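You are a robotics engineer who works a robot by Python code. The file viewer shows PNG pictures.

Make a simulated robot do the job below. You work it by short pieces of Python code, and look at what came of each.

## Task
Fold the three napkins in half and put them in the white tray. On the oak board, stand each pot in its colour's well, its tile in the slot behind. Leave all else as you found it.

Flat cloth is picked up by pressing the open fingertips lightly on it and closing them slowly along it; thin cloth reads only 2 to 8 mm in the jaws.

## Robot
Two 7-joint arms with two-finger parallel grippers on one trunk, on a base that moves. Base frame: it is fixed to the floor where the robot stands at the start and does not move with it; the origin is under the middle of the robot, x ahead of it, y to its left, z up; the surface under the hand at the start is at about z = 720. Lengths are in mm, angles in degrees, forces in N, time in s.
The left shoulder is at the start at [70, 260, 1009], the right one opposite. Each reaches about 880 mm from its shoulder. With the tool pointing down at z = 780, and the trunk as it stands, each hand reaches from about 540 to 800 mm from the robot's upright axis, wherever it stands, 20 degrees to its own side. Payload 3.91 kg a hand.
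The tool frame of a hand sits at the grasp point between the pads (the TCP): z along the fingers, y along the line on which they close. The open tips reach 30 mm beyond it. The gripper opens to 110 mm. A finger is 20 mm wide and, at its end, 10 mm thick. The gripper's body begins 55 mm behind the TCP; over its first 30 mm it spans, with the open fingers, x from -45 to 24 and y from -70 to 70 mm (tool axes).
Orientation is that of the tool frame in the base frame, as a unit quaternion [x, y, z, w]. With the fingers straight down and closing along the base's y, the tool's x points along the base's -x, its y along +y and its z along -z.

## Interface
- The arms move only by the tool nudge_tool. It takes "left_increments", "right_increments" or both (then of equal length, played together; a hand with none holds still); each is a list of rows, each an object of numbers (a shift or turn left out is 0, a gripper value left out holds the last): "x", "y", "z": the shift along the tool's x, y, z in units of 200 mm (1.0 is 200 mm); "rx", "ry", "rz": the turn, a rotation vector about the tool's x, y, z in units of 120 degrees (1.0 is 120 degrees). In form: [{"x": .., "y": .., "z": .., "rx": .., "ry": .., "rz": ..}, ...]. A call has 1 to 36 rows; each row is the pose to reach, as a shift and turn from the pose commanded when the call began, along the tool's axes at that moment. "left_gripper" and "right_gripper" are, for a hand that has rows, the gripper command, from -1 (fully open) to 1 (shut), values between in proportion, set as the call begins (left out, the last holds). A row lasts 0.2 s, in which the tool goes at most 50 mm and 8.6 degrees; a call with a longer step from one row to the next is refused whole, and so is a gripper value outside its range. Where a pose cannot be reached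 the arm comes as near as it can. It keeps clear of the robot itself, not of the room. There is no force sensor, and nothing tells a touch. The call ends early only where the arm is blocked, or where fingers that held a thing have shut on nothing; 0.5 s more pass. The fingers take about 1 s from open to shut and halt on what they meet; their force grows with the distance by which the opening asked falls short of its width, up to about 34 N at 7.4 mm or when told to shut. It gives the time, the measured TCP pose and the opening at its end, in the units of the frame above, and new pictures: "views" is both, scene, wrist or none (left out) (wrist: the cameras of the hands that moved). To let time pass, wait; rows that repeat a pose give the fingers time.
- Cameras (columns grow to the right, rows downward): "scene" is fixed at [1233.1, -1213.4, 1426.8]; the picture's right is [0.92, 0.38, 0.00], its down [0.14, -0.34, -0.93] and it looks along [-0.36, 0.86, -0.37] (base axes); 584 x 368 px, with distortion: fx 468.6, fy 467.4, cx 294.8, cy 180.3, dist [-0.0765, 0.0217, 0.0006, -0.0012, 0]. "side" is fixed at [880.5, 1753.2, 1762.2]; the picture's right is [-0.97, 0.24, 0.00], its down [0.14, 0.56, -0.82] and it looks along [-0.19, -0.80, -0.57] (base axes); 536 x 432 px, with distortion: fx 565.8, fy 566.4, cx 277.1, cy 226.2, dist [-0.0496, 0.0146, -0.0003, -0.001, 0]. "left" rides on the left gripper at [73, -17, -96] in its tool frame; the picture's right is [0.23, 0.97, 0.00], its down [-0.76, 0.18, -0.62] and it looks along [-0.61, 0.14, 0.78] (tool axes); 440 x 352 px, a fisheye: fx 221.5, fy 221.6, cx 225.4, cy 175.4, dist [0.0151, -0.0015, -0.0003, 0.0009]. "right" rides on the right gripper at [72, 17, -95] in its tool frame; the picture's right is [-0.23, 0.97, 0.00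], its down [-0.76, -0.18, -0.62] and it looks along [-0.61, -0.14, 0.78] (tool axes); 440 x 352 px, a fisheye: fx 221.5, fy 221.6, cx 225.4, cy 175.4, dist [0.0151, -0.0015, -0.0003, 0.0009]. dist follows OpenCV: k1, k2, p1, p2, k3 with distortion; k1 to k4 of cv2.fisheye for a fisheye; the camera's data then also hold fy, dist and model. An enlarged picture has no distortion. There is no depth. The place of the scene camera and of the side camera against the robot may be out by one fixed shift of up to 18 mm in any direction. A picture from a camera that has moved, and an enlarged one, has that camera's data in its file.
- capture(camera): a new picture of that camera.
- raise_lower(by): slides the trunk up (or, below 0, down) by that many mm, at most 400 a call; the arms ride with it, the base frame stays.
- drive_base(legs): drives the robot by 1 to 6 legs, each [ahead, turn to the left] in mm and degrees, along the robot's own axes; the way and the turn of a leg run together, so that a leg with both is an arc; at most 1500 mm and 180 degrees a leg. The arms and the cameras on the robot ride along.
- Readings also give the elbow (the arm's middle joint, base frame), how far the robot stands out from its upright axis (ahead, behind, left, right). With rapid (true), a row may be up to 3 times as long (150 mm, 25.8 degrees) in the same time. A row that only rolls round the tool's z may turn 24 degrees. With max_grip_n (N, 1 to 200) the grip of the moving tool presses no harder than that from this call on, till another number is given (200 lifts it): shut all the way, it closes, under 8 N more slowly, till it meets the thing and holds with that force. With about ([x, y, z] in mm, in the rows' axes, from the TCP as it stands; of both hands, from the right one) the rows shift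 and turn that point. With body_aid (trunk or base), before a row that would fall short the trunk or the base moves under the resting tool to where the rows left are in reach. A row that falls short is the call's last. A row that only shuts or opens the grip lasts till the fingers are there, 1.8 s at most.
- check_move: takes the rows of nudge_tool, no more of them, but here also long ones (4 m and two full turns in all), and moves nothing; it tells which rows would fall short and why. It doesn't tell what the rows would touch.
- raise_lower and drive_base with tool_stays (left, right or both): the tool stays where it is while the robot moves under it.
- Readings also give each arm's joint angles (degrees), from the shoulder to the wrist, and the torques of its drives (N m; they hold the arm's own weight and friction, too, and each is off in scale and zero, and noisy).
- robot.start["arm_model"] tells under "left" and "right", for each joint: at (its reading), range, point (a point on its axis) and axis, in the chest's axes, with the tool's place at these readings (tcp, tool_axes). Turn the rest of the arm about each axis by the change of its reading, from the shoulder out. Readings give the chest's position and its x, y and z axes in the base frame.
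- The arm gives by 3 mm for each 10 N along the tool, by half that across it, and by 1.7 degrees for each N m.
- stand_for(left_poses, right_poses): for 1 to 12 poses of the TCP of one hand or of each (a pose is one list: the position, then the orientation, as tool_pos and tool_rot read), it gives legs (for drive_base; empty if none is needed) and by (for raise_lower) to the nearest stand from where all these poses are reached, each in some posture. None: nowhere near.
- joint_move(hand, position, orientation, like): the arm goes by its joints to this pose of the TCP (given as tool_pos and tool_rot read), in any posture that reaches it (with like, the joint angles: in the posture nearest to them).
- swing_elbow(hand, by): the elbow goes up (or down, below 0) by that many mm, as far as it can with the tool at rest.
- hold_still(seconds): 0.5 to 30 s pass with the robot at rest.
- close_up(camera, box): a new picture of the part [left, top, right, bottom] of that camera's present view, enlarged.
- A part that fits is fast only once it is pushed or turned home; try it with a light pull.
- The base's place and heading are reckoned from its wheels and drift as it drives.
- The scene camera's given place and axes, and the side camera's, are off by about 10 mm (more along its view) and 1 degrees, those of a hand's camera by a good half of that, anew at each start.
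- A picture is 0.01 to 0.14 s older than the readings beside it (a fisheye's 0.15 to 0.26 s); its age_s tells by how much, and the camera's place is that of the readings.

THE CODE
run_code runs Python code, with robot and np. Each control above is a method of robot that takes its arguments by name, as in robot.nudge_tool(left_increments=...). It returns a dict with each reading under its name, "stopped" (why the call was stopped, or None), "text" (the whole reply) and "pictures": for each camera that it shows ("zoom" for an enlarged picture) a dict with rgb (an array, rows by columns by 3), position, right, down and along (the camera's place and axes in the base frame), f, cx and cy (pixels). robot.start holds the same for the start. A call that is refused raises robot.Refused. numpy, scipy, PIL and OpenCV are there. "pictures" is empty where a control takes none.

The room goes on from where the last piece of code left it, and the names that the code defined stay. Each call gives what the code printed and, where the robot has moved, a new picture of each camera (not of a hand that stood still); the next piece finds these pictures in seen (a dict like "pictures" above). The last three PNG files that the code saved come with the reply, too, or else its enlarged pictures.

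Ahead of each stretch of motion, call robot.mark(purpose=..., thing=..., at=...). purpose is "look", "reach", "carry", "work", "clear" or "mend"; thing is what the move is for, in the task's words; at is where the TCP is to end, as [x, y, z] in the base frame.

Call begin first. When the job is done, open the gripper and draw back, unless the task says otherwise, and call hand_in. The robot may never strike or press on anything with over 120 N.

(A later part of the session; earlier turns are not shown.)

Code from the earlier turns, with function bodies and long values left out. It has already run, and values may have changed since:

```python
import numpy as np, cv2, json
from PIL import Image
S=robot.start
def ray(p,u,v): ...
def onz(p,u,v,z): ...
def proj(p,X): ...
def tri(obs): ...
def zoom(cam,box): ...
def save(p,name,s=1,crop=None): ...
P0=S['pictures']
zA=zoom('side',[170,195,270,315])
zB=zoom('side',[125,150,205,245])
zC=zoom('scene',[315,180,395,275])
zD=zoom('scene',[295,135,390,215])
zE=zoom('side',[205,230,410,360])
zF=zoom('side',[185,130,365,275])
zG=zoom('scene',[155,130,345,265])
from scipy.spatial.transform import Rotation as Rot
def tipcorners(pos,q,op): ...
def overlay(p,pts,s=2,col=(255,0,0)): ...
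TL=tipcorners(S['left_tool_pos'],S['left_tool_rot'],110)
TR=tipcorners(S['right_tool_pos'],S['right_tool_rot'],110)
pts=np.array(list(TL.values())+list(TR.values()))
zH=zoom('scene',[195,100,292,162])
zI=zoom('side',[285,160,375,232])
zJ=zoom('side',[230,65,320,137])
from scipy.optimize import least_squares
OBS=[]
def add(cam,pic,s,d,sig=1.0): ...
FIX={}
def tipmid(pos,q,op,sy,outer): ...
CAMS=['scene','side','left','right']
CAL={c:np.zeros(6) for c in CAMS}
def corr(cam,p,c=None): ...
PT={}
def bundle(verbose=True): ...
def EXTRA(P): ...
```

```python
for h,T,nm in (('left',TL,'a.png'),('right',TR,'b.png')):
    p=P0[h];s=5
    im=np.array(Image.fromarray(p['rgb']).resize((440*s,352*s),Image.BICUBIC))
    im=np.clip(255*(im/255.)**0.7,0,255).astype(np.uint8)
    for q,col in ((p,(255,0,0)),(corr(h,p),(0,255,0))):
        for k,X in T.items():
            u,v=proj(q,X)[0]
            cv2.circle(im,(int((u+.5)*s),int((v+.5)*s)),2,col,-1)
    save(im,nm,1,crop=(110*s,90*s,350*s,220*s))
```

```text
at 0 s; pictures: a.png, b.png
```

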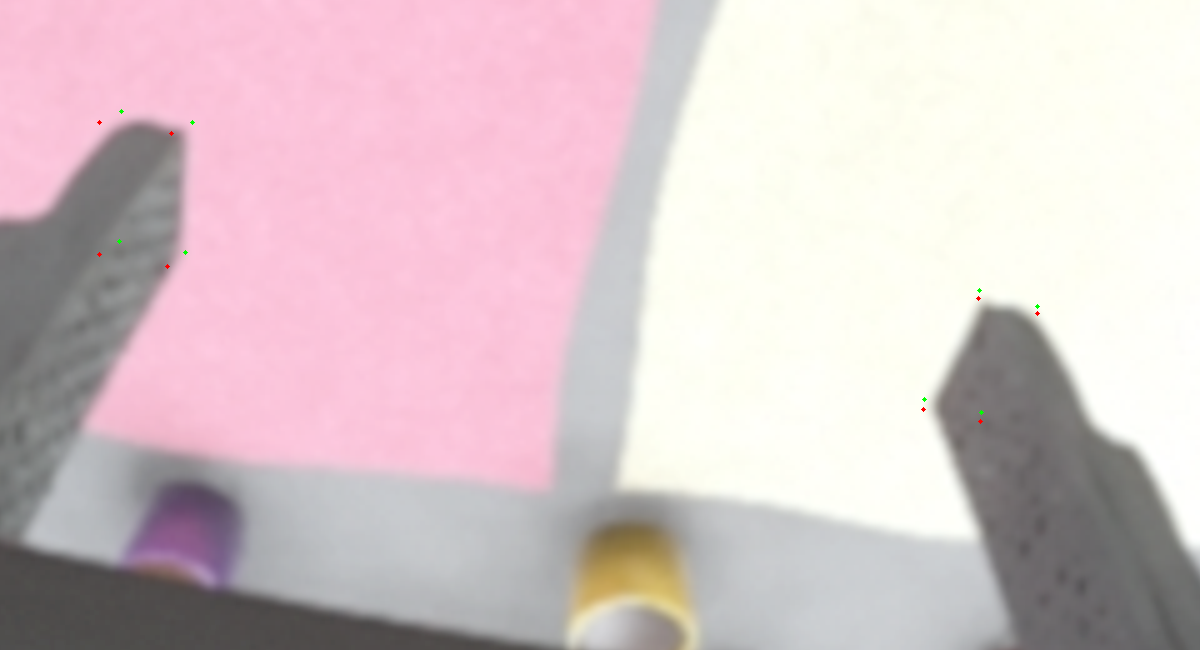

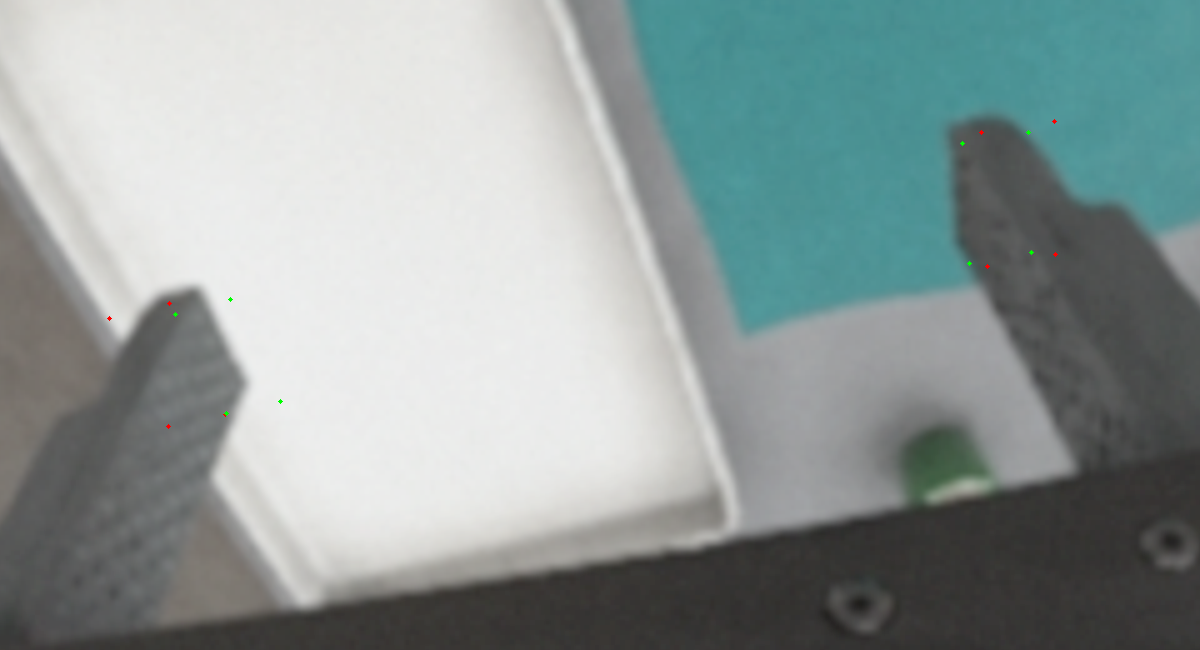

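```python
for h,T in (('left',TL),('right',TR)):
    R_=Rot.from_quat(S[h+'_tool_rot'])
    for sy in (1,-1):
        for sx in (1,-1): FIX[f'{h}c_{sy}_{sx}']=np.array(S[h+'_tool_pos'])+R_.apply([9.5*sx,55*sy,30])
o=lambda u,v:(u+550,v+450)
add('left',P0['left'],5,{'leftc_-1_1':o(185,133),'leftc_-1_-1':o(181,257),'leftc_1_1':o(984,303),'leftc_1_-1':o(936,405)},0.6)
add('right',P0['right'],5,{'rightc_-1_1':o(201,287),'rightc_-1_-1':o(247,382),'rightc_1_1':o(948,129),'rightc_1_-1':o(956,244)},0.6)
bundle()
for n in sorted(PT): print(n,PT[n].round(1))
def g(cam,p,s,u,v): return (corr(cam,p),(u+.5)/s-.5,(v+.5)/s-.5)
# tray rim corners
for nm,a,b in (('trayNR',(527,59),(166,548)),('trayFR',(65,133),(706,640)),('trayFL',(133,274),(820,474)),('trayNL',(627,190),(335,402))):
    print(nm,tri([g('side',zF,2,*a),g('scene',zG,2,*b)]))
print('counter',tri([g('scene',zC,2,778,207),(corr('side',P0['side']),115,129)]))
print('table FR',onz(*g('side',zB,2,211,130),718.5))
```

```text
scene [-1.1  -0.56 -0.27 -9.58  6.94 -6.24]
side [-0.06 -0.2  -0.14 10.91  1.73 16.86]
left [ 0.25 -0.23 -0.43 -0.84  1.2  -1.41]
right [  0.65  -0.69   0.08   2.02   6.18 -12.68]
cost 30.158120065829504 []
TNL [281.8 778.6 717.3]
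TNR [ 381.  -271.4  718. ]
bFL [792.3 635.6 739.2]
bFR [838.8 168.7 739.2]
bNL [659.9 622.6 739.1]
bNR [706.1 156.  739. ]
cFL [553.6 783.7 720.2]
cFR [577.1 537.  720.2]
cNL [303.  764.3 720.5]
cNR [326.8 516.8 721.1]
kB [899.   17.  768.7]
kG [878.3 237.6 768.8]
kO [892.2  90.4 768.8]
kP [885.2 164.2 768.7]
kR [905.8 -56.8 768.7]
kY [ 913.  -130.3  768.7]
pFL [581.8 514.6 720.2]
pFR [597.5 266.4 720.6]
pNL [332.2 502.2 720.1]
pNR [346.7 255.4 720.2]
potB [646.4 245.3 760.6]
potG [708.8  79.9 760.6]
potO [771.4 766.9 760.5]
potP [632.  388.1 760.4]
potR [645.6 735.5 760.5]
potY [611.  550.3 760.5]
rFL [903.6 290.7 739.1]
rFR [ 947.3 -175.7  739.1]
rNL [844.4 284.4 738.9]
rNR [ 888.4 -182.1  739. ]
tFL [604.5 249.6 719.7]
tFR [624.9   4.  720.1]
tNL [354.1 233.3 720.4]
tNR [375.3 -14.9 719.7]
wB [749.5 284.1 739.2]
wG [742.1 357.4 739.2]
wO [727.2 504.9 739.2]
wP [756.8 210.6 739.3]
wR [719.8 578.  739.2]
wY [734.6 431.4 739.2]
trayNR (array([ 408.52944989, -236.67646074,  747.17002494]), [0.32569955925055316, 0.3256995592505139])
trayFR (array([ 720.39448161, -205.07994889,  745.61603762]), [0.1573757223148548, 0.15737572231471672])
trayFL (array([701.62497448, -13.56311448, 746.74934933]), [0.8838312493169398, 0.8838312493170527])
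trayNL (array([389.91469562, -43.7523168 , 747.68661364]), [0.005393912349265725, 0.005393912348968248])
counter (array([1000.40048487, -146.07737107,  898.42804258]), [2.254916612271791, 2.2549166122719786])
table FR [ 972.99662546 -216.68528003  718.5       ]
at 0 s; pictures: none, as the robot has not moved
```

```python
def G(cam,p,s,u,v,z): return onz(*g(cam,p,s,u,v),z)
d=lambda a,b: np.linalg.norm(a-b)
print('pot dia',d(G('side',zA,2,819,515,760.5),G('side',zA,2,934,515,760.5)),d(G('scene',zD,2,186,616,760.5),G('scene',zD,2,309,616,760.5)))
print('well dia',d(G('side',zA,2,548,647,739.2),G('side',zA,2,673,647,739.2)),d(G('scene',zD,2,429,553,739.2),G('scene',zD,2,553,553,739.2)))
zK=zoom('side',[172,258,232,312]);save(zK,'a.png',2)
zL=zoom('scene',[325,215,385,268]);save(zL,'b.png',2)
zM=zoom('scene',[40,200,400,368]);save(zM,'c.png',2)
```

```text
pot dia 44.114960426369926 44.01146946541243
well dia 47.01379713273985 47.2904458165534
at 0 s; pictures: a.png, b.png, c.png
```

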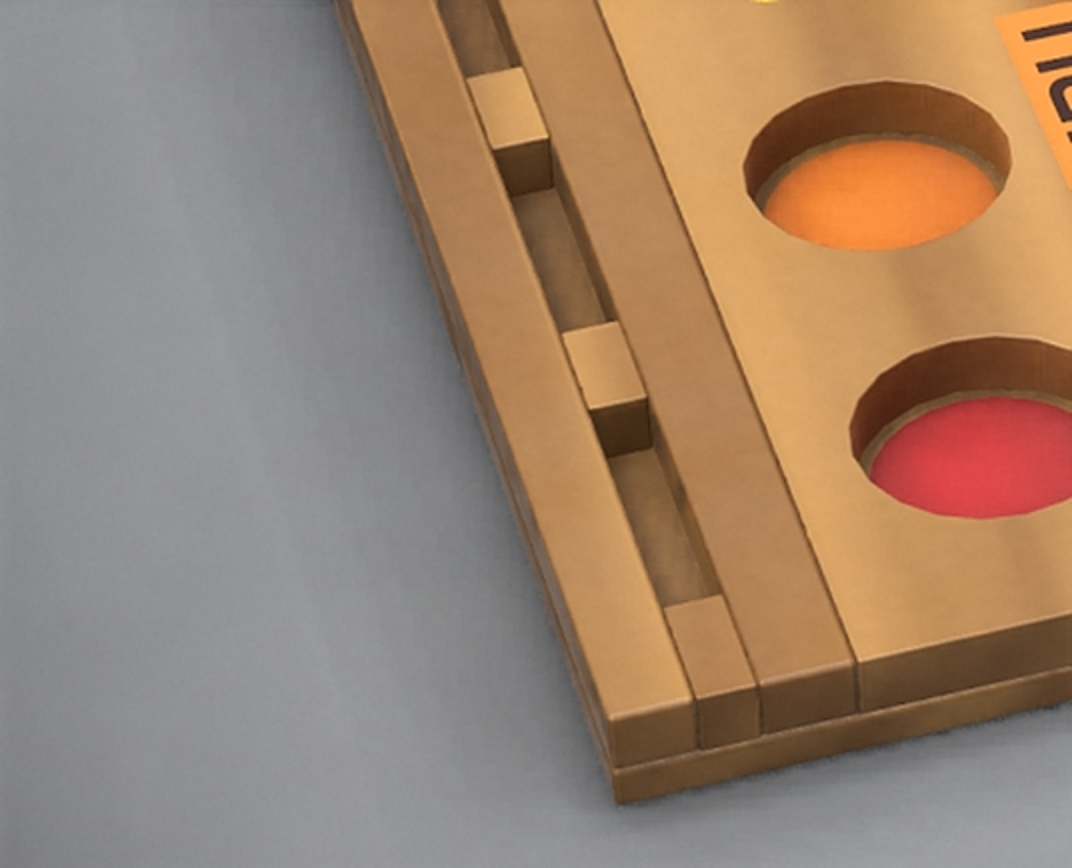

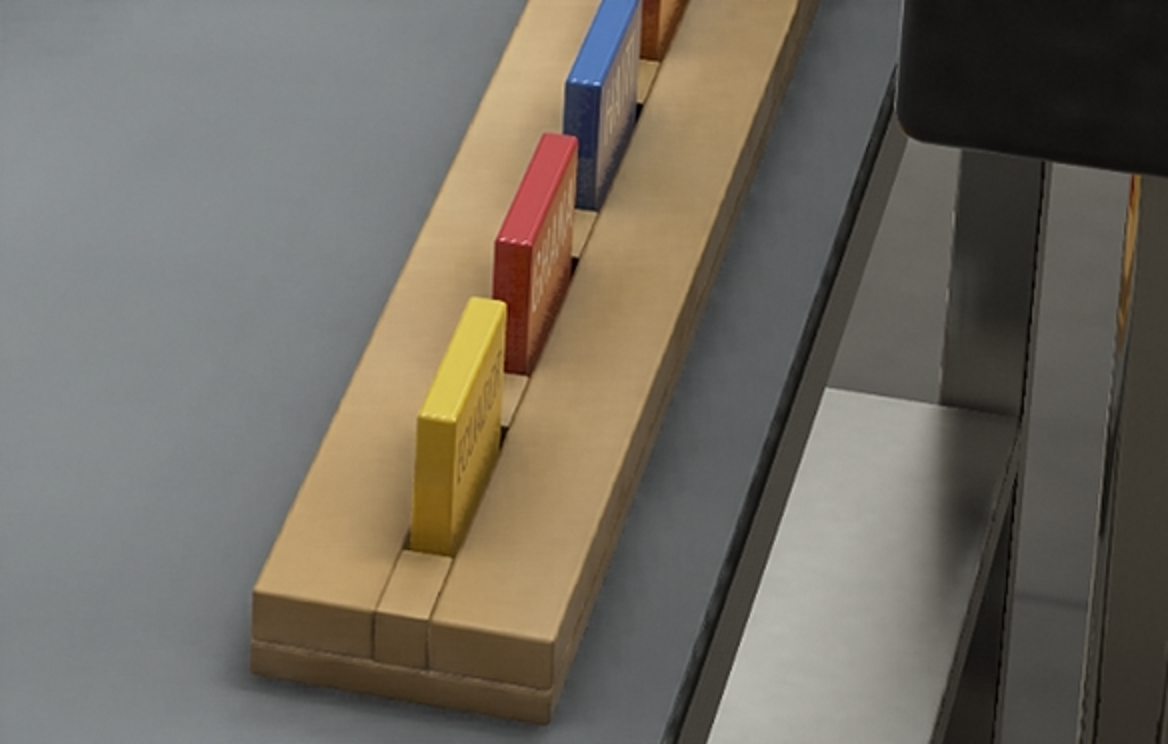

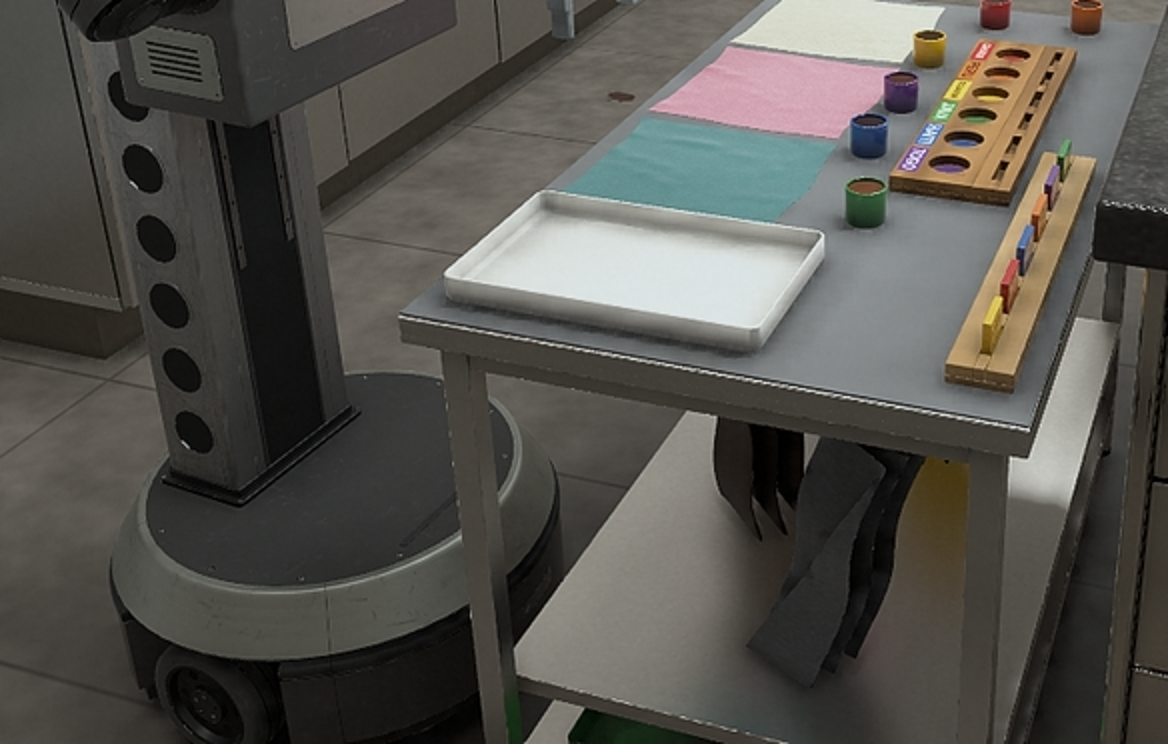

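```python
np.set_printoptions(suppress=True,precision=1,linewidth=150)
a=[G('side',zK,2,*uv,739.2) for uv in ((588,409),(646,397),(722,596),(662,608))]
b=[G('side',zK,2,*uv,739.2) for uv in ((492,151),(550,138),(619,321),(561,333))]
for q in (a,b): print(np.array(q),d(q[0],q[1]),d(q[2],q[3]),d(q[1],q[2]),d(q[0],q[3]),np.mean(q,0))
t=[G('scene',zL,2,*uv,768.8) for uv in ((416,417),(456,421),(506,301),(470,297))]
print('tile',np.array(t),d(t[0],t[1]),d(t[2],t[3]),d(t[1],t[2]),d(t[0],t[3]),np.mean(t,0))
t=[G('scene',zL,2,*uv,768.8) for uv in ((495,241),(532,244),(578,136),(543,133))]
print('tile',np.array(t),d(t[0],t[1]),d(t[2],t[3]),d(t[1],t[2]),d(t[0],t[3]),np.mean(t,0))
t=[G('side',zB,2,*uv,768.8) for uv in ((503,634),(526,631),(502,557),(481,559))]
print('tile',np.array(t),d(t[0],t[1]),d(t[2],t[3]),d(t[1],t[2]),d(t[0],t[3]),np.mean(t,0))
print('rack slot w',d(G('scene',zL,2,404,549,739),G('scene',zL,2,451,557,739)))
# depth of slot, height of board
def zat(cam,p,s,u,v,xy):
    o,dd=ray(*g(cam,p,s,u,v));t=np.dot(np.array(xy[:2])-o[:2],dd[:2])/np.dot(dd[:2],dd[:2]);return (o+t*dd)[2]
print('slot floor',zat('side',zK,2,652,449,a[1]),'board bottom',zat('side',zK,2,618,804,G('side',zK,2,611,721,739.2)),zat('scene',zL,2,548,723,G('scene',zL,2,555,642,739)))
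# counter edge
print('counter',[onz(corr('side',P0['side']),u,v,899) for u,v in ((115,129),(133,215),(175,400))])
AM=S['arm_model']
def fk(h,q,full=False):
    m=AM[h];R=np.eye(3);t=np.zeros(3);ax=[];pp=[]
    for i in range(7):
        a=np.array(m['axis'][i]);a=a/np.linalg.norm(a);p=np.array(m['point'][i])
        ax.append(R@a);pp.append(R@p+t)
        th=np.radians(q[i]-m['at'][i]);K=np.array([[0,-a[2],a[1]],[a[2],0,-a[0]],[-a[1],a[0],0]])
        Ri=np.eye(3)+np.sin(th)*K+(1-np.cos(th))*K@K
        t=t+R@(p-Ri@p);R=R@Ri
    pos=R@np.array(m['tcp'])+t;Rt=R@np.array(m['tool_axes']).T
    return (pos,Rt,np.array(ax),np.array(pp)) if full else (pos,Rt)
for h in ('left','right'):
    p,Rt,ax,pp=fk(h,[0,0,0,0,0,0,0],True);print(h,p,Rt.round(2),ax.round(2),pp,sep='\n')
```

```text
[[785.3 557.9 739.2]
 [775.3 557.  739.2]
 [769.9 610.  739.2]
 [779.9 610.6 739.2]] 10.030503464406342 10.081388487150837 53.194465398906885 53.00581106617345 [777.6 583.9 739.2]
[[792.6 485.  739.2]
 [782.2 483.8 739.2]
 [777.1 536.1 739.2]
 [787.2 537.  739.2]] 10.462513660229186 10.136180401853386 52.61001303500596 52.2522493091427 [784.8 510.5 739.2]
tile [[ 911.7 -155.6  768.8]
 [ 919.4 -154.   768.8]
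 [ 914.4 -104.7  768.8]
 [ 907.2 -106.   768.8]] 7.828775665192454 7.299470396675196 49.53708456716424 49.810629620371785 [ 913.2 -130.1  768.8]
tile [[905.  -81.7 768.8]
 [912.3 -79.9 768.8]
 [907.6 -30.9 768.8]
 [900.4 -32.5 768.8]] 7.581049547938503 7.402087680766977 49.26103142887685 49.40012002417934 [906.3 -56.3 768.8]
tile [[880.3 261.3 768.8]
 [872.6 261.3 768.8]
 [877.3 213.6 768.8]
 [884.5 213.2 768.8]] 7.68665778718502 7.146310795737424 47.99029079499856 48.36770846361954 [878.7 237.3 768.8]
rack slot w 9.462262255126989
slot floor 727.5112628519117 board bottom 720.865604898032 720.6083415594635
counter [array([ 998.2, -145.8,  899. ]), array([951.6, 419. , 899. ]), array([ 895.1, 1056.6,  899. ])]
left
[  70.   260.1 -877.9]
[[-1. -0.  0.]
 [-0.  1.  0.]
 [-0.  0. -1.]]
[[ 0. -1. -0.]
 [ 1.  0.  0.]
 [-0. -0.  1.]
 [-0. -1. -0.]
 [ 1.  0.  0.]
 [-0. -1. -0.]
 [-0. -0.  1.]]
[[  69.9  187.6    0.1]
 [  69.9  259.9    0.1]
 [  69.9  259.9 -113.4]
 [ 101.   260.  -378.3]
 [  69.9  260.1 -610.3]
 [  70.   260.  -687.9]
 [  70.   260.1 -742.9]]
right
[  69.9 -260.1 -878.1]
[[-1.  0.  0.]
 [ 0.  1.  0.]
 [-0.  0. -1.]]
[[ 0. -1. -0.]
 [-1.  0. -0.]
 [ 0.  0. -1.]
 [-0. -1. -0.]
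 [-1.  0. -0.]
 [-0. -1. -0.]
 [ 0.  0. -1.]]
[[  69.9 -188.     0. ]
 [  69.9 -260.4   -0. ]
 [  69.9 -260.3 -113.5]
 [ 100.9 -260.2 -378.4]
 [  69.9 -260.2 -610.5]
 [  70.  -260.3 -688.1]
 [  69.9 -260.2 -743.1]]
at 0 s; pictures: none, as the robot has not moved
```

```python
TH=np.radians(5.4);U=np.array([np.cos(TH),np.sin(TH),0]);V=np.array([-np.sin(TH),np.cos(TH),0]);Z=np.array([0,0,1.])
def W(u,v,z): return U*u+V*v+Z*z
def UV(p): return np.array([np.dot(p,U),np.dot(p,V),p[2]])
def Rz(a): return Rot.from_euler('z',a,degrees=True).as_matrix()
def toolR(xdir_deg,lean=0,lean_dir=0):
    # tool x points along table-frame angle xdir; hand's body leans by `lean` toward table-frame angle lean_dir
    R=Rz(5.4+xdir_deg-180)@np.diag([-1.,1,-1])
    a=np.radians(5.4+lean_dir);ax=np.cross(Z,[np.cos(a),np.sin(a),0])
    return Rot.from_rotvec(ax*np.radians(lean)).as_matrix()@R
LIM=np.array(AM['left']['range'])
def ik(h,pos,R,q0,iters=60,center=0.05):
    q=np.array(q0,float);mid=LIM.mean(1);half=(LIM[:,1]-LIM[:,0])/2
    for it in range(iters):
        p,Rt,ax,pp=fk(h,q,True)
        e=np.r_[(pos-p)/200,Rot.from_matrix(R@Rt.T).as_rotvec()]
        J=np.vstack([np.cross(ax,p-pp).T/200,ax.T])
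        Ji=J.T@np.linalg.inv(J@J.T+1e-3*np.eye(6))
        dq=Ji@e
        if it<iters-8:
            s=(q-mid)/half
            dq+=(np.eye(7)-np.linalg.pinv(J)@J)@(-center*4*s**5)
        m=np.abs(dq).max()
        if m>0.35: dq*=0.35/m
        q=np.clip(q+np.degrees(dq),LIM[:,0],LIM[:,1])
    p,Rt=fk(h,q)
    err=np.linalg.norm(pos-p)+200*np.linalg.norm(Rot.from_matrix(R@Rt.T).as_rotvec())
    return q,err
def tochest(pos,R,st):
    # st=(u,v,heading in table frame,chest z)
    B=Rz(5.4+st[2]);return B.T@(pos-W(st[0],st[1],st[3])),B.T@R
def margin(q): return np.minimum(q-LIM[:,0],LIM[:,1]-q).min()
def elbow(h,q): return fk(h,q,True)[3][3]
import time
t0=time.time()
for h in ('left','right'):
    q0=AM[h]['at']
    p,Rt=fk(h,q0)
    # family of postures at start pose
    rng=np.random.default_rng(0);sols=[]
    for i in range(25):
        q,e=ik(h,p,Rt,rng.uniform(LIM[:,0],LIM[:,1]),center=0.0,iters=40)
        if e<1: sols.append(q)
    for q in sorted(sols,key=lambda q:q[0]): print(h,q,elbow(h,q))
print(time.time()-t0)
for n in 'tpc': print(n,UV(np.mean([PT[n+k] for k in ('NL','NR','FL','FR')],0)),[UV(PT[n+k])[:2] for k in ('NL','NR','FL','FR')])
for n in sorted(PT):
    if n[0] in 'kwbrT' or n.startswith('pot'): print(n,UV(PT[n]))
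```

```text
left [-21.6 123.   26.7 114.9 -77.3  27.8 131.9] [175.9 569.7 192.3]
left [-15.2 147.   -8.8 117.4 -35.4  34.2 139. ] [181.9 469.9 295.9]
left [116.7  -7.4  87.6 114.4  83.8  26.3 161. ] [408.3 241.7 171.4]
left [146.4   1.6 129.1 117.5  30.3  34.6 152.2] [294.9 294.5 304. ]
left [ 154.    60.5 -144.5  114.4  -84.    26.3  131.1] [181.  580.5 170.5]
left [ 155.3   59.6 -147.   114.5  -82.2   26.7  131.3] [179.5 577.8 176.4]
left [ 155.3   59.6 -147.   114.5  -82.2   26.7  131.3] [179.5 577.8 176.4]
1.0517792701721191
t [498.6  71.4 720. ] [array([374.5, 198.9]), array([372.3, -50.1]), array([625.3, 191.7]), array([622.5, -54.8])]
p [498.7 339.2 720.3] [array([378. , 468.7]), array([369.2, 221.7]), array([627.6, 457.6]), array([619.9, 209. ])]
c [499.4 606.2 720.5] [array([373.6, 732.4]), array([374. , 483.7]), array([624.9, 728.2]), array([625. , 480.3])]
TNL [353.8 748.6 717.3]
TNR [ 353.8 -306.1  718. ]
bFL [848.6 558.2 739.2]
bFR [850.9  89.  739.2]
bNL [715.5 557.8 739.1]
bNR [717.6  88.8 739. ]
kB [896.6 -67.7 768.7]
kG [896.8 153.9 768.8]
kO [896.7   6.  768.8]
kP [896.7  80.2 768.7]
kR [ 896.5 -141.8  768.7]
kY [ 896.7 -215.7  768.7]
potB [666.7 183.4 760.6]
potG [713.2  12.8 760.6]
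potO [840.1 690.9 760.5]
potP [665.7 326.9 760.4]
potR [711.9 671.5 760.5]
potY [660.1 490.4 760.5]
rFL [927.  204.4 739.1]
rFR [ 926.5 -264.1  739.1]
rNL [867.4 203.7 738.9]
rNR [ 867.3 -264.9  739. ]
wB [772.9 212.3 739.2]
wG [772.4 285.9 739.2]
wO [771.5 434.2 739.2]
wP [773.3 138.5 739.3]
wR [771.  507.7 739.2]
wY [771.9 360.4 739.2]
at 0 s; pictures: none, as the robot has not moved
```

```python
sc=corr('scene',P0['scene']);sd=corr('side',P0['side'])
print('cabinet plinth',[UV(onz(sc,u,v,0)) for u,v in ((75,253),(0,240),(150,200),(200,166))])
print('side plinth',[UV(onz(sd,u,v,0)) for u,v in ((300,172),(480,135),(535,175))])
print('shelf', [UV(G('scene',zM,2,516,650,z)) for z in (300,350,400)], UV(G('scene',zM,2,443,352,690)),UV(G('scene',zM,2,486,360,690)))
SEEDS={'left':[[60,40,50,70,40,30,0],[90,60,80,70,50,0,0],[20,90,30,80,-60,30,60],[130,5,100,90,50,40,100],[40,20,0,60,0,-60,0],[80,20,40,40,40,-60,-60]]}
SEEDS['right']=[[q[0],q[1],-q[2],q[3],-q[4],q[5],-q[6]] for q in SEEDS['left']]
for h in SEEDS: print(h,[ (fk(h,q)[0],elbow(h,q)) for q in SEEDS[h]][:3])
```

```text
cabinet plinth [array([-811.9,  468.3,    0. ]), array([-1367.5,   438.2,     0. ]), array([-811.9, 1233.3,    0. ]), array([-799.2, 1956.4,    0. ])]
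side plinth [array([ -105.1, -1222.3,     0. ]), array([-1500.8, -1309.6,     0. ]), array([-1490.9,  -716.9,    -0. ])]
shelf [array([ 415. , -266.8,  300. ]), array([ 445.8, -314.3,  350. ]), array([ 476.6, -361.9,  400. ])] [ 399.9 -313.2  690. ] [ 445.1 -313.2  690. ]
left [(array([213.8, 894.2, 110. ]), array([ 317.7,  521.4, -119.9])), (array([ -29.2,  947.4, -132.1]), array([232.7, 602.9,   5.6])), (array([481. , 636.6, 164.1]), array([ 89.8, 638.3,  23.9]))]
right [(array([ 704.9, -218.8, -173.7]), array([ 344.1, -485.4, -135.4])), (array([ 714.8, -518.2, -132.3]), array([ 285.6, -572.8,    5.3])), (array([ 490.2, -637.2,  138.8]), array([ 100.4, -638.8,   -5.5]))]
at 0 s; pictures: none, as the robot has not moved
```

```python
SEEDS['right']=[[60,40,-50,70,-40,30,0],[90,50,-80,70,-60,0,90],[20,90,-30,80,-60,30,120],[130,5,-100,90,-60,40,-120],[70,30,-60,40,-40,-30,-90]]
SEEDS['left']=SEEDS['right']
def best(h,pos,R,st,seeds=None):
    p,Rc=tochest(pos,R,st);bq=None
    sh=np.array([70,260 if h=='left' else -260,0]);wd=np.linalg.norm(p-190*Rc[:,2]-sh)
    if wd>690: return None,wd
    for s in (seeds or SEEDS[h]):
        q,e=ik(h,p,Rc,s,iters=36)
        if e<1.5 and (bq is None or margin(q)>margin(bq)): bq=q
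    return bq,wd
def show(name,poses,st):
    out=f'{name} {st}: '
    for h,pos,R in poses:
        q,wd=best(h,pos,R,st)
        out+=f'\n     {h[0]} d={wd:.0f} '+('none' if q is None else f'm={margin(q):.0f} q={q.round(0)}')
    print(out)
def pickB(vc,z=749,xr=270): return [('left',W(499,vc+90,z),toolR(90)),('right',W(499,vc-90,z),toolR(xr))]
def trayCW(lean=40,xl=0,xr=180,z=770): return [('left',W(631,-235,z),toolR(xl,lean,270)),('right',W(451,-235,z),toolR(xr,lean,270))]
t0=time.time()
for cz in (1008,1120):
    show('cream',pickB(606)+pickB(606,880),(45,150,25,cz))
    show('pink',pickB(339)+pickB(339,880),(45,150,0,cz))
    show('teal',pickB(71)+pickB(71,880),(45,150,-20,cz))
    show('tray',trayCW()+trayCW(0,z=880),(45,150,-52,cz))
print(time.time()-t0)
```

```text
cream (45, 150, 25, 1008): 
     l d=578 m=12 q=[ 102.   24. -119.   64.  -72.   20.   16.]
     r d=641 none
     l d=577 m=8 q=[ 118.   20. -130.   63.  -76.   36.   14.]
     r d=640 none
pink (45, 150, 0, 1008): 
     l d=391 m=13 q=[ 108.   40. -116.  121.  -71.    5.   78.]
     r d=530 m=7 q=[ 105.  -16. -110.   83.  -68.   17.  100.]
     l d=389 m=11 q=[ 128.   39. -118.  121.  -73.   24.   78.]
     r d=529 m=8 q=[ 123.  -15. -108.   84.  -65.   35.  101.]
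teal (45, 150, -20, 1008): 
     l d=372 m=17 q=[ 108.   23. -114.  125.  -67.    4.  119.]
     r d=492 m=18 q=[ 106.   -2. -113.   95.  -66.   14.   76.]
     l d=370 m=17 q=[ 126.   25. -110.  125.  -67.   24.  119.]
     r d=491 m=19 q=[ 123.   -1. -111.   95.  -65.   31.   77.]
tray (45, 150, -52, 1008): 
     l d=705 none
     r d=645 m=9 q=[  97.  -14. -128.   42.  -46.   73.  116.]
     l d=598 m=10 q=[ 116.    8. -132.   54.  -74.   43.    5.]
     r d=596 m=3 q=[ 119.  -20. -120.   57.  -70.   44.  116.]
cream (45, 150, 25, 1120): 
     l d=602 m=14 q=[  87.   22. -111.   55.  -70.   10.   10.]
     r d=662 none
     l d=576 m=11 q=[ 104.   24. -121.   65.  -73.   22.   16.]
     r d=639 none
pink (45, 150, 0, 1120): 
     l d=425 m=15 q=[  89.   40. -112.  112.  -69.   -9.   71.]
     r d=556 m=6 q=[  87.  -17. -110.   74.  -71.    3.   92.]
     l d=388 m=13 q=[ 111.   40. -117.  121.  -71.    7.   78.]
     r d=528 m=7 q=[ 108.  -16. -110.   84.  -67.   19.  101.]
teal (45, 150, -20, 1120): 
     l d=408 m=16 q=[  90.   23. -114.  117.  -68.  -11.  112.]
     r d=520 m=16 q=[  89.   -2. -113.   86.  -68.    1.   69.]
     l d=369 m=17 q=[ 110.   24. -113.  126.  -67.    7.  120.]
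     r d=490 m=18 q=[ 108.   -1. -112.   96.  -66.   16.   77.]
tray (45, 150, -52, 1120): 
     l d=728 none
     r d=670 m=5 q=[  84.  -18. -139.   31.  -31.   74.  122.]
     l d=597 m=12 q=[ 103.   12. -122.   55.  -72.   27.    6.]
     r d=595 m=4 q=[ 103.  -19. -114.   57.  -72.   26.  115.]
2.4457125663757324
at 0 s; pictures: none, as the robot has not moved
```

```python
def m6(q): return np.minimum(q-LIM[:,0],LIM[:,1]-q)[:6].min()
SD=[[100,10,-110,80,-65,20,60],[60,30,-60,80,-50,0,0]]
def score(poses,st):
    ms=[];qs=[]
    for h,pos,R in poses:
        p,Rc=tochest(pos,R,st);sh=np.array([70,260 if h=='left' else -260,0]);wd=np.linalg.norm(p-190*Rc[:,2]-sh)
        if wd>672: return -1,None
    for h,pos,R in poses:
        q,wd=best(h,pos,R,st,SD)
        if q is None: return -1,None
        ms.append(m6(q));qs.append(q)
    return min(ms),qs
def scan(name,poses,ub,vb,heads,czs=(1008,1120,1230)):
    for cz in czs:
        print(name,ub,vb,cz,' '.join(f'{hd}:{score(poses,(ub,vb,hd,cz))[0]:.0f}' for hd in heads))
t0=time.time()
def trayM(lean=30,z=770): return [('left',W(631,-225,z),toolR(0,lean,270)),('right',W(451,-225,z),toolR(180,lean,270))]
def trayP(lean=30,z=770): return [('left',W(631,-125,z),toolR(0,lean,90)),('right',W(451,-125,z),toolR(180,lean,90))]
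for vb in (120,170,220):
    scan('cream',pickB(606)+pickB(606,880),45,vb,range(20,56,5))
    scan('trayM',trayM()+trayM(0,880),45,vb,range(-65,-30,5))
    scan('trayP',trayP()+trayM(0,880),45,vb,range(-60,-20,5))
print(time.time()-t0)
```

```text
cream 45 120 1008 20:-1 25:-1 30:-1 35:-1 40:-1 45:-1 50:-1 55:-1
cream 45 120 1120 20:-1 25:-1 30:-1 35:-1 40:-1 45:-1 50:-1 55:-1
cream 45 120 1230 20:-1 25:-1 30:-1 35:-1 40:-1 45:-1 50:-1 55:-1
trayM 45 120 1008 -65:-1 -60:-1 -55:-1 -50:-1 -45:-1 -40:-1 -35:-1
trayM 45 120 1120 -65:-1 -60:-1 -55:-1 -50:-1 -45:-1 -40:-1 -35:-1
trayM 45 120 1230 -65:-1 -60:-1 -55:-1 -50:-1 -45:-1 -40:-1 -35:-1
trayP 45 120 1008 -60:-1 -55:-1 -50:-1 -45:-1 -40:-1 -35:-1 -30:-1 -25:-1
trayP 45 120 1120 -60:-1 -55:-1 -50:-1 -45:-1 -40:-1 -35:-1 -30:-1 -25:-1
trayP 45 120 1230 -60:-1 -55:-1 -50:-1 -45:1 -40:6 -35:-1 -30:-1 -25:-1
cream 45 170 1008 20:-1 25:-1 30:3 35:10 40:-1 45:-1 50:-1 55:-1
cream 45 170 1120 20:-1 25:-1 30:2 35:12 40:-1 45:-1 50:-1 55:-1
cream 45 170 1230 20:-1 25:-1 30:2 35:-1 40:-1 45:-1 50:-1 55:-1
trayM 45 170 1008 -65:-1 -60:-1 -55:-1 -50:-1 -45:-1 -40:-1 -35:-1
trayM 45 170 1120 -65:-1 -60:-1 -55:-1 -50:-1 -45:-1 -40:-1 -35:-1
trayM 45 170 1230 -65:-1 -60:-1 -55:-1 -50:-1 -45:-1 -40:-1 -35:-1
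trayP 45 170 1008 -60:-1 -55:-1 -50:-1 -45:-1 -40:-1 -35:-1 -30:-1 -25:-1
trayP 45 170 1120 -60:-1 -55:-1 -50:-1 -45:-1 -40:-1 -35:-1 -30:-1 -25:-1
trayP 45 170 1230 -60:-1 -55:-1 -50:0 -45:0 -40:-1 -35:-1 -30:-1 -25:-1
cream 45 220 1008 20:-1 25:6 30:12 35:12 40:11 45:-1 50:-1 55:-1
cream 45 220 1120 20:-1 25:6 30:13 35:13 40:12 45:-1 50:-1 55:-1
cream 45 220 1230 20:-1 25:3 30:9 35:12 40:-1 45:-1 50:-1 55:-1
trayM 45 220 1008 -65:-1 -60:-1 -55:-1 -50:-1 -45:-1 -40:-1 -35:-1
trayM 45 220 1120 -65:-1 -60:-1 -55:-1 -50:-1 -45:-1 -40:-1 -35:-1
trayM 45 220 1230 -65:-1 -60:-1 -55:-1 -50:-1 -45:-1 -40:-1 -35:-1
trayP 45 220 1008 -60:-1 -55:-1 -50:-1 -45:-1 -40:-1 -35:-1 -30:-1 -25:-1
trayP 45 220 1120 -60:-1 -55:-1 -50:-1 -45:-1 -40:-1 -35:-1 -30:-1 -25:-1
trayP 45 220 1230 -60:-1 -55:-1 -50:-1 -45:-1 -40:-1 -35:-1 -30:-1 -25:-1
4.951024055480957
at 0 s; pictures: none, as the robot has not moved
```

```python
LIM0=LIM.copy();LIM=LIM.copy();LIM[6]=[-720,720]
def tr(order,side,lean=30,z=770,sp=90):
    v=-225 if side=='M' else -125;ld=270 if side=='M' else 90
    ul,ur=(541+sp,541-sp) if order=='LF' else (541-sp,541+sp)
    v2=-130 if side=='M' else -250
    return [('left',W(ul,v,z),toolR(180,lean,ld)),('right',W(ur,v,z),toolR(180,lean,ld)),('left',W(ul,v2,870),toolR(180)),('right',W(ur,v2,870),toolR(180))]
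t0=time.time()
for order in ('LF','LN'):
  for side in 'MP':
    for ub,vb in ((45,-200),(0,-100),(45,-100),(0,0),(45,0),(45,80),(45,150)):
        res=[]
        for cz in (1008,1120,1230):
            for hd in range(-60,31,5):
                s,qs=score(tr(order,side),(ub,vb,hd,cz))
                if s>0: res.append((round(s),hd,cz))
        print(order,side,ub,vb,sorted(res,reverse=True)[:6])
print(time.time()-t0)
```

```text
LF M 45 -200 []
LF M 0 -100 []
LF M 45 -100 [(1, -15, 1120)]
LF M 0 0 []
LF M 45 0 [(6, -30, 1120), (2, -35, 1120)]
LF M 45 80 [(1, -45, 1120)]
LF M 45 150 []
LF P 45 -200 []
LF P 0 -100 []
LF P 45 -100 []
LF P 0 0 [(2, -25, 1230)]
LF P 45 0 [(0, -30, 1230)]
LF P 45 80 [(3, -35, 1230), (3, -40, 1230)]
LF P 45 150 [(4, -45, 1230)]
LN M 45 -200 []
LN M 0 -100 []
LN M 45 -100 []
LN M 0 0 []
LN M 45 0 []
LN M 45 80 []
LN M 45 150 []
LN P 45 -200 [(0, 10, 1120)]
LN P 0 -100 []
LN P 45 -100 []
LN P 0 0 []
LN P 45 0 []
LN P 45 80 []
LN P 45 150 []
30.535555362701416
at 0 s; pictures: none, as the robot has not moved
```

```python
SD2=[[100,10,-110,80,-65,20,60],[60,30,-60,80,-50,0,0],[130,-10,-90,100,-40,50,0],[30,20,-60,90,-60,-40,0],[90,-15,-130,50,-60,20,0]]
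Rd=np.diag([-1.,1,-1])
t0=time.time()
for dz in (-130,-260,-400,-520):
    print('tcp z - chest z',dz);print('     ',' '.join(f'{y:4d}' for y in range(250,-501,-50)))
    for x in range(750,249,-50):
        row=[]
        for y in range(250,-501,-50):
            p=np.array([x,y,dz],float);b=-1
            if np.linalg.norm(p+[0,0,190]-[70,-260,0])<688:
                for s in SD2:
                    q,e=ik('right',p,Rd,s,iters=30)
                    if e<1.5: b=max(b,m6(q))
            row.append('   .' if b<0 else f'{b:4.0f}')
        print(f'{x:5d}',' '.join(row))
print(time.time()-t0)
```

```text
tcp z - chest z -130
       250  200  150  100   50    0  -50 -100 -150 -200 -250 -300 -350 -400 -450 -500
  750    .    .    .    .    .    .    .    .    .   12   10    .    .    .    .    .
  700    .    .    .    .    .    3    6    .    .    .    .    .    .    .    .    .
  650    .    .    .    .    .    0   10   12   13   13   13   12   11    8    4    .
  600    .    .    .    .    2   11   18   19   19   17   15   13   11    8    6    4
  550    .    .    .    .   10   16   23   22   20   18   15   13   10    8    5    3
  500    .    .    .    5   14   20   25   23   21   18   15   12    9    6    4    1
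  450    .    .    .    8   16   22   26   23   21   18   15   11    8    4    1    .
  400    .    .    1    9   16   22   24   19   15   12   11   11    6    2    .    .
  350    .    .    1    9   16   22   15    9    4    1    .    .    2    .    .    .
  300    .    .    0    7   14   14    7    0    .    .    .    .    .    .    .    .
  250    .    .    .    5   11    8    .    .    .    .    .    .    .    .    .    .
tcp z - chest z -260
       250  200  150  100   50    0  -50 -100 -150 -200 -250 -300 -350 -400 -450 -500
  750    .    .    .    .    .    .    .    .    .   16   16   16    .    .    .    .
  700    .    .    .    .    .    3    9   11    8    9   12   12    6    7   11   16
  650    .    .    .    .    1    6   13   18   19   19   18   17   16   15   14   11
  600    .    .    .    .    3   13   20   22   21   20   19   17   16   15   13   12
  550    .    .    .    1   11   17   23   23   22   20   18   17   15   14   12   11
  500    .    .    .    6   14   19   24   23   22   20   18   16   14   12   11    9
  450    .    .    .    7   15   20   24   23   21   19   17   15   13   10    8    7
  400    .    .    .    7   14   19   24   19   15   12   11   11   11    8    5    3
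  350    .    .    .    5   12   18   15    9    5    2    0    0    3    6    2    .
  300    .    .    .    2    8   14    7    0    .    .    .    .    .    .    .    .
  250    .    .    .    .    3    8    .    .    .    .    .    .    .    .    .    4
tcp z - chest z -400
       250  200  150  100   50    0  -50 -100 -150 -200 -250 -300 -350 -400 -450 -500
  750    .    .    .    .    .    .    .    .    .    .    .    .    .    .    .    .
  700    .    .    .    .    .    .    .   13   19   19   18   18   19   19    .    .
  650    .    .    .    .    .    7   12   17   22   23   23   24   23   22   19   17
  600    .    .    .    .    3   10   18   23   24   24   24   23   23   23   23   23
  550    .    .    .    .    8   15   23   23   24   23   23   23   23   23   23   23
  500    .    .    .    4   12   18   23   23   23   23   22   22   22   22   22   22
  450    .    .    .    6   13   19   22   22   22   21   21   21   20   21   21   21
  400    .    .    .    6   13   18   21   21   21   20   19   19   19   19   20   21
  350    .    .    .    4   11   16   19   19   18   15   14   14   16   18   19   20
  300    .    .    .    1    7   14   17   14    9    6    5    6    8   12   17   21
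  250    .    .    .    .    3    9   13    7    2    .    .    .    0    5   11   17
tcp z - chest z -520
       250  200  150  100   50    0  -50 -100 -150 -200 -250 -300 -350 -400 -450 -500
  750    .    .    .    .    .    .    .    .    .    .    .    .    .    .    .    .
  700    .    .    .    .    .    .    .    .    .    .    .    .    .    .    .    .
  650    .    .    .    .    .    .    .   13   20   21   21   20   20   20    .    .
  600    .    .    .    .    .    8   14   20   26   28   28   28   28   28   25   19
  550    .    .    .    .    6   13   19   26   28   29   30   31   31   31   31   30
  500    .    .    .    2    9   16   23   26   27   28   29   30   31   32   33   33
  450    .    .    .    4   12   18   24   25   26   27   28   30   31   33   34   35
  400    .    .    .    6   14   19   22   23   24   26   27   29   31   33   35   36
  350    .    .    1    7   13   18   20   21   22   23   25   28   31   34   36   38
  300    .    .    3    8   12   16   17   18   19   21   23   26   28   31   35   38
  250    .    .    5   11   10   12   14   14   16   17   20   20   22   25   30   35
46.22958254814148
at 0 s; pictures: none, as the robot has not moved
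```

```python
SD=[[100,10,-110,80,-65,20,60],[60,30,-60,80,-50,0,0],[30,20,-60,90,-60,-40,0]]
def lay(side,lean,sp=85,uc=541,lean0=None):
    sg=1 if side=='P' else -1;ld=90 if side=='P' else 270;out=[]
    for i,(dv,z) in enumerate(((-80,825),(32,740),(55,790))):
        R=toolR(180,lean if (i or lean0 is None) else lean0,ld)
        for h,u in (('left',uc+sp),('right',uc-sp)):
            out.append((h,W(u,-177+sg*dv,z)-30*R[:,2],R))
    return out
t0=time.time()
for side,vbs in (('P',(130,170,210)),('M',(0,50,100))):
  for lean in (0,15,30):
    for vb in vbs:
        res=[]
        for cz in (1080,1170,1260):
            for hd in range(-51,-18,3):
                s,qs=score(lay(side,lean),(50,vb,hd,cz))
                if s>0: res.append((round(s),hd,cz))
        print(side,lean,vb,sorted(res,reverse=True)[:6])
print(time.time()-t0)
```

```text
P 0 130 [(11, -39, 1170), (9, -39, 1080), (8, -42, 1170), (7, -36, 1080), (5, -42, 1080), (5, -45, 1080)]
P 0 170 [(9, -45, 1080), (8, -45, 1170), (5, -48, 1080), (4, -48, 1170), (0, -51, 1080)]
P 0 210 [(3, -51, 1080)]
P 15 130 [(8, -33, 1080), (7, -30, 1170), (7, -30, 1080), (7, -33, 1260), (7, -33, 1170), (5, -36, 1260)]
P 15 170 [(9, -36, 1170), (9, -36, 1080), (6, -39, 1170), (6, -39, 1080), (6, -42, 1260), (5, -33, 1080)]
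P 15 210 [(7, -42, 1170), (7, -42, 1080), (3, -45, 1170), (3, -45, 1080), (2, -48, 1260)]
P 30 130 [(6, -21, 1080), (5, -42, 1260), (4, -24, 1170), (4, -24, 1080), (3, -21, 1170), (3, -39, 1260)]
P 30 170 [(7, -27, 1080), (6, -42, 1260), (5, -45, 1260), (4, -27, 1170), (4, -30, 1080), (4, -39, 1260)]
P 30 210 [(8, -42, 1260), (8, -45, 1260), (6, -33, 1080), (5, -48, 1260), (2, -36, 1170), (2, -36, 1080)]
M 0 0 [(10, -24, 1080), (9, -24, 1260), (9, -24, 1170), (8, -21, 1080), (7, -21, 1260), (7, -21, 1170)]
M 0 50 [(11, -30, 1080), (10, -30, 1260), (10, -30, 1170), (8, -27, 1170), (7, -27, 1080), (7, -33, 1260)]
M 0 100 [(10, -33, 1170), (10, -36, 1080), (9, -36, 1170), (8, -33, 1080), (7, -39, 1080), (6, -30, 1170)]
M 15 0 [(11, -33, 1260), (10, -30, 1260), (8, -36, 1260), (8, -36, 1080), (7, -27, 1170), (7, -33, 1170)]
M 15 50 [(10, -39, 1260), (9, -33, 1170), (9, -36, 1170), (7, -42, 1080), (6, -42, 1260), (6, -42, 1170)]
M 15 100 [(10, -42, 1170), (8, -45, 1170), (5, -39, 1080), (4, -48, 1170), (2, -48, 1260), (1, -48, 1080)]
M 30 0 [(5, -42, 1260), (4, -33, 1170), (1, -36, 1170), (1, -48, 1170), (0, -30, 1080)]
M 30 50 [(4, -42, 1170), (0, -45, 1170)]
M 30 100 [(4, -51, 1170)]
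84.651296377182
at 0 s; pictures: none, as the robot has not moved
```

```python
t0=time.time()
SD=[[100,10,-110,80,-65,20,60],[60,30,-60,80,-50,0,0],[30,20,-60,90,-60,-40,0],[120,60,-150,40,-30,70,0],[60,50,0,30,0,-80,0]]
def score2(poses,st):
    ms=[];qs=[]
    for h,pos,R in poses:
        q,wd=best(h,pos,R,st,SD)
        if q is None or wd>680: return -1,None
        ms.append(m6(q));qs.append(q)
    return min(ms),qs
tl=[('right',W(897,-216,775),toolR(270)),('right',W(897,154,775),toolR(270)),('right',W(829,508,775),toolR(270)),('right',W(829,138,775),toolR(270))]
for vb in (165,190):
    for cz in (1000,1080):
        print('tiles',vb,cz,' '.join(f'{hd}:{score2(tl,(68,vb,hd,cz))[0]:.0f}' for hd in range(45,76,5)))
s,qs=score2(tl,(68,175,58,1060));print(s,np.array(qs))
SD=SD[:3]
for vb in (165,190):
    scan('cream',pickB(606)+pickB(606,890),68,vb,range(26,48,3),(1100,1170))
    scan('pink',pickB(339)+pickB(339,890),68,vb,range(0,30,4),(1100,1170))
    scan('teal',pickB(71)+pickB(71,890),68,vb,range(-28,0,4),(1100,1170))
    scan('lay',lay('P',20,90),68,vb,range(-48,-26,3),(1100,1170))
print(time.time()-t0)
```

```text
tiles 165 1000 45:-1 50:-1 55:-1 60:-1 65:5 70:4 75:2
tiles 165 1080 45:-1 50:-1 55:5 60:3 65:3 70:9 75:-1
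tiles 190 1000 45:-1 50:-1 55:-1 60:-1 65:5 70:4 75:-1
tiles 190 1080 45:-1 50:-1 55:4 60:2 65:10 70:-1 75:-1
-1 None
cream 68 165 1100 26:-1 29:-1 32:6 35:11 38:12 41:14 44:1 47:-1
cream 68 165 1170 26:-1 29:-1 32:3 35:9 38:13 41:14 44:-1 47:-1
pink 68 165 1100 0:8 4:13 8:16 12:17 16:17 20:17 24:17 28:17
pink 68 165 1170 0:8 4:13 8:16 12:16 16:17 20:17 24:17 28:17
teal 68 165 1100 -28:7 -24:11 -20:15 -16:18 -12:18 -8:17 -4:17
teal 68 165 1170 -28:9 -24:14 -20:17 -16:17 -12:17 -8:17 -4:17
lay 68 165 1100 -48:-1 -45:-1 -42:1 -39:3 -36:6 -33:9 -30:5 -27:-1
lay 68 165 1170 -48:-1 -45:-1 -42:0 -39:3 -36:6 -33:9 -30:4 -27:-1
cream 68 190 1100 26:1 29:6 32:11 35:13 38:13 41:13 44:10 47:5
cream 68 190 1170 26:-1 29:4 32:9 35:14 38:13 41:13 44:12 47:-1
pink 68 190 1100 0:12 4:16 8:17 12:17 16:17 20:18 24:17 28:15
pink 68 190 1170 0:12 4:16 8:16 12:17 16:17 20:17 24:17 28:16
teal 68 190 1100 -28:10 -24:15 -20:17 -16:18 -12:17 -8:17 -4:17
teal 68 190 1170 -28:13 -24:17 -20:17 -16:17 -12:17 -8:17 -4:16
lay 68 190 1100 -48:-1 -45:0 -42:3 -39:6 -36:9 -33:5 -30:-1 -27:-1
lay 68 190 1170 -48:-1 -45:-1 -42:3 -39:6 -36:8 -33:-1 -30:-1 -27:-1
28.32651948928833
at 0 s; pictures: none, as the robot has not moved
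```

```python
RD=dict(S);CMD={}
DRIFT=np.zeros(3)   # reported -> world: rotate by DRIFT[2] deg about origin, then shift
def r2w(p): return Rz(DRIFT[2])@np.array(p,float)+[DRIFT[0],DRIFT[1],0]
def w2r(p): return Rz(-DRIFT[2])@(np.array(p,float)-[DRIFT[0],DRIFT[1],0])
def meas(h,r=None):
    r=r or RD
    return np.array(r[h+'_tool_pos'],float),Rot.from_quat(r[h+'_tool_rot']).as_matrix()
def sync(hs=('left','right')):
    for h in hs: CMD[h]=meas(h)
def take(r):
    for k,v in r.items():
        if k not in('pictures',): RD[k]=v
    return r
def status():
    print('t',RD['t'],'stopped',RD['stopped'],'base',RD['robot x, y, heading'],'chest',RD['chest position'])
    for h in('left','right'):
        p,R=meas(h);c=CMD.get(h,(p,R))
        print(' ',h,'uv',UV(r2w(p)),'err',(p-c[0]).round(1),round(np.degrees(Rot.from_matrix(R@c[1].T).magnitude()),2),'open',RD[h+'_opening'],'q',RD[h+'_joint angles'])
def mark(purpose,thing,atw): robot.mark(purpose=purpose,thing=thing,at=[float(x) for x in w2r(atw)])
sync()
mark('reach','cream napkin',W(499,606,749))
take(robot.raise_lower(by=120))
r=take(robot.drive_base(legs=[[0,74.5],[190.5,0],[0,-31.1]]));sync();status();print(r['text'])
```

```text
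t 9.0 stopped None base [48.5, 184.9, 44.1] chest [45.4, 184.1, 1128.7]
  left uv [  72.6  808.6 1031.1] err [0. 0. 0.] 0.0 open 110.0 q [-18.6, 126.8, 19.0, 115.5, -70.4, 29.3, 132.9]
  right uv [ 431.1  448.3 1092. ] err [0. 0. 0.] 0.0 open 110.0 q [135.5, 2.7, -110.0, 98.9, -64.7, 42.2, -172.3]
t: 9.0
left_tool_pos: [-3.8, 811.8, 1031.1]
left_tool_rot: [-0.377, 0.926, 0.0, 0.0]
left_opening: 110.0
left_joint angles: [-18.6, 126.8, 19.0, 115.5, -70.4, 29.3, 132.9]
left_joint torques: [10.42, 12.74, 6.12, -3.34, -0.04, 0.01, 0.02]
left_elbow: [-220.0, 703.0, 1342.0]
right_tool_pos: [387.0, 486.9, 1092.0]
right_tool_rot: [-0.377, 0.926, 0.0, 0.0]
right_opening: 110.0
right_joint angles: [135.5, 2.7, -110.0, 98.9, -64.7, 42.2, -172.3]
right_joint torques: [16.89, 5.26, 5.19, -3.72, -0.12, 0.0, 0.09]
right_elbow: [464.9, 246.0, 1392.0]
trunk travel left (down, up): [-639.0, 301.0]
robot x, y, heading: [48.5, 184.9, 44.1]
stands out: [500.0, 280.0, 640.0, 330.0]
chest position: [45.4, 184.1, 1128.7]
chest axes: [[0.7159, 0.6982, 0.0001], [-0.6982, 0.7159, -0.0006], [-0.0005, 0.0004, 1.0]]
at 9 s; pictures: scene, right, left, side
```

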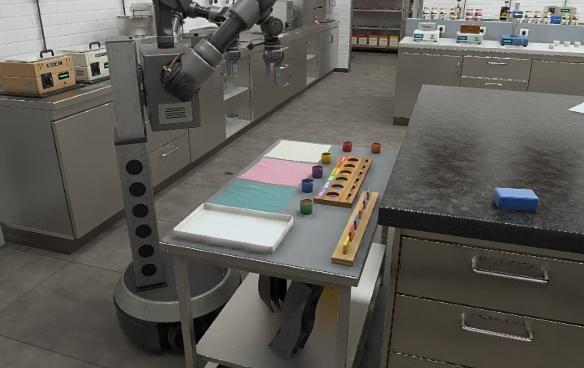

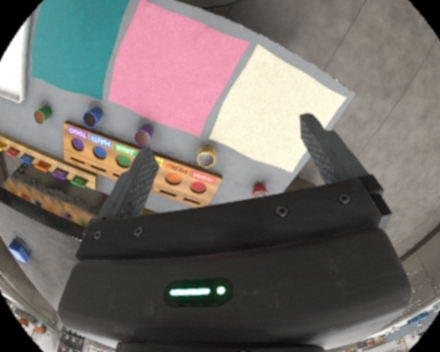

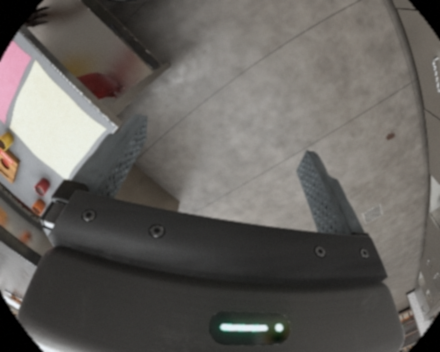

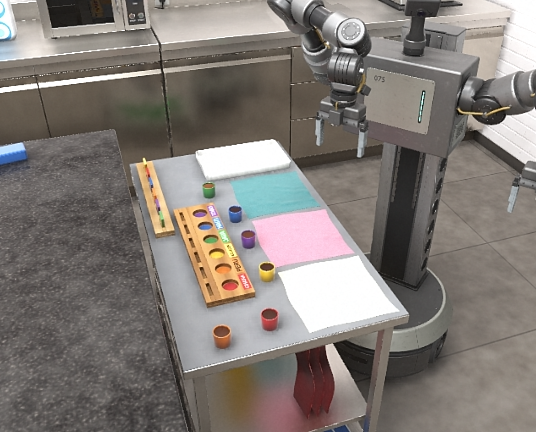

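```python
def wpic(cam,p,drift=None):
    q=corr(cam,p)
    if cam in('left','right'):
        dr=DRIFT if drift is None else drift
        R=Rz(dr[2]);q['position']=R@q['position']+[dr[0],dr[1],0]
        for k in('right','down','along'): q[k]=R@q[k]
    return q
def ov(cam,p,pts,s=2.5,col=(255,0,0),gamma=1.0):
    q=wpic(cam,p)
    if gamma!=1: q['rgb']=np.clip(255*(q['rgb']/255.)**gamma,0,255).astype(np.uint8)
    return overlay(q,pts,s,col)
save(ov('right',seen['right'],list(PT.values()),4),'a.png',1,crop=(0,0,1500,900))
def rows_for(h,poses,c=None):
    p0,R0=c or CMD[h];out=[]
    for p,R in poses:
        s=R0.T@(w2r(p)-p0)/200;rv=np.degrees(Rot.from_matrix(R0.T@Rz(-DRIFT[2])@R).as_rotvec())/120
        out.append(dict(x=s[0],y=s[1],z=s[2],rx=rv[0],ry=rv[1],rz=rv[2]))
    return [{k:float(v) for k,v in r.items()} for r in out]
def wcmd(h): return r2w(CMD[h][0]),Rz(DRIFT[2])@CMD[h][1]
print(robot.check_move(left_increments=rows_for('left',[(W(499,696,860),toolR(90))]))['text'])
print(robot.check_move(right_increments=rows_for('right',[(W(499,516,860),toolR(90))]))['text'])
```

```text
left hand would fall short: row 1 (row 1: joint 1, 2 at its end (1 is at the shoulder); short by 205.0 mm and 56.0 degrees; another posture of the arm reaches the last pose; with body_aid the robot looks for a place from which the rows are in reach)
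every row is in reach
at 9 s; pictures: scene, side, a.png
```

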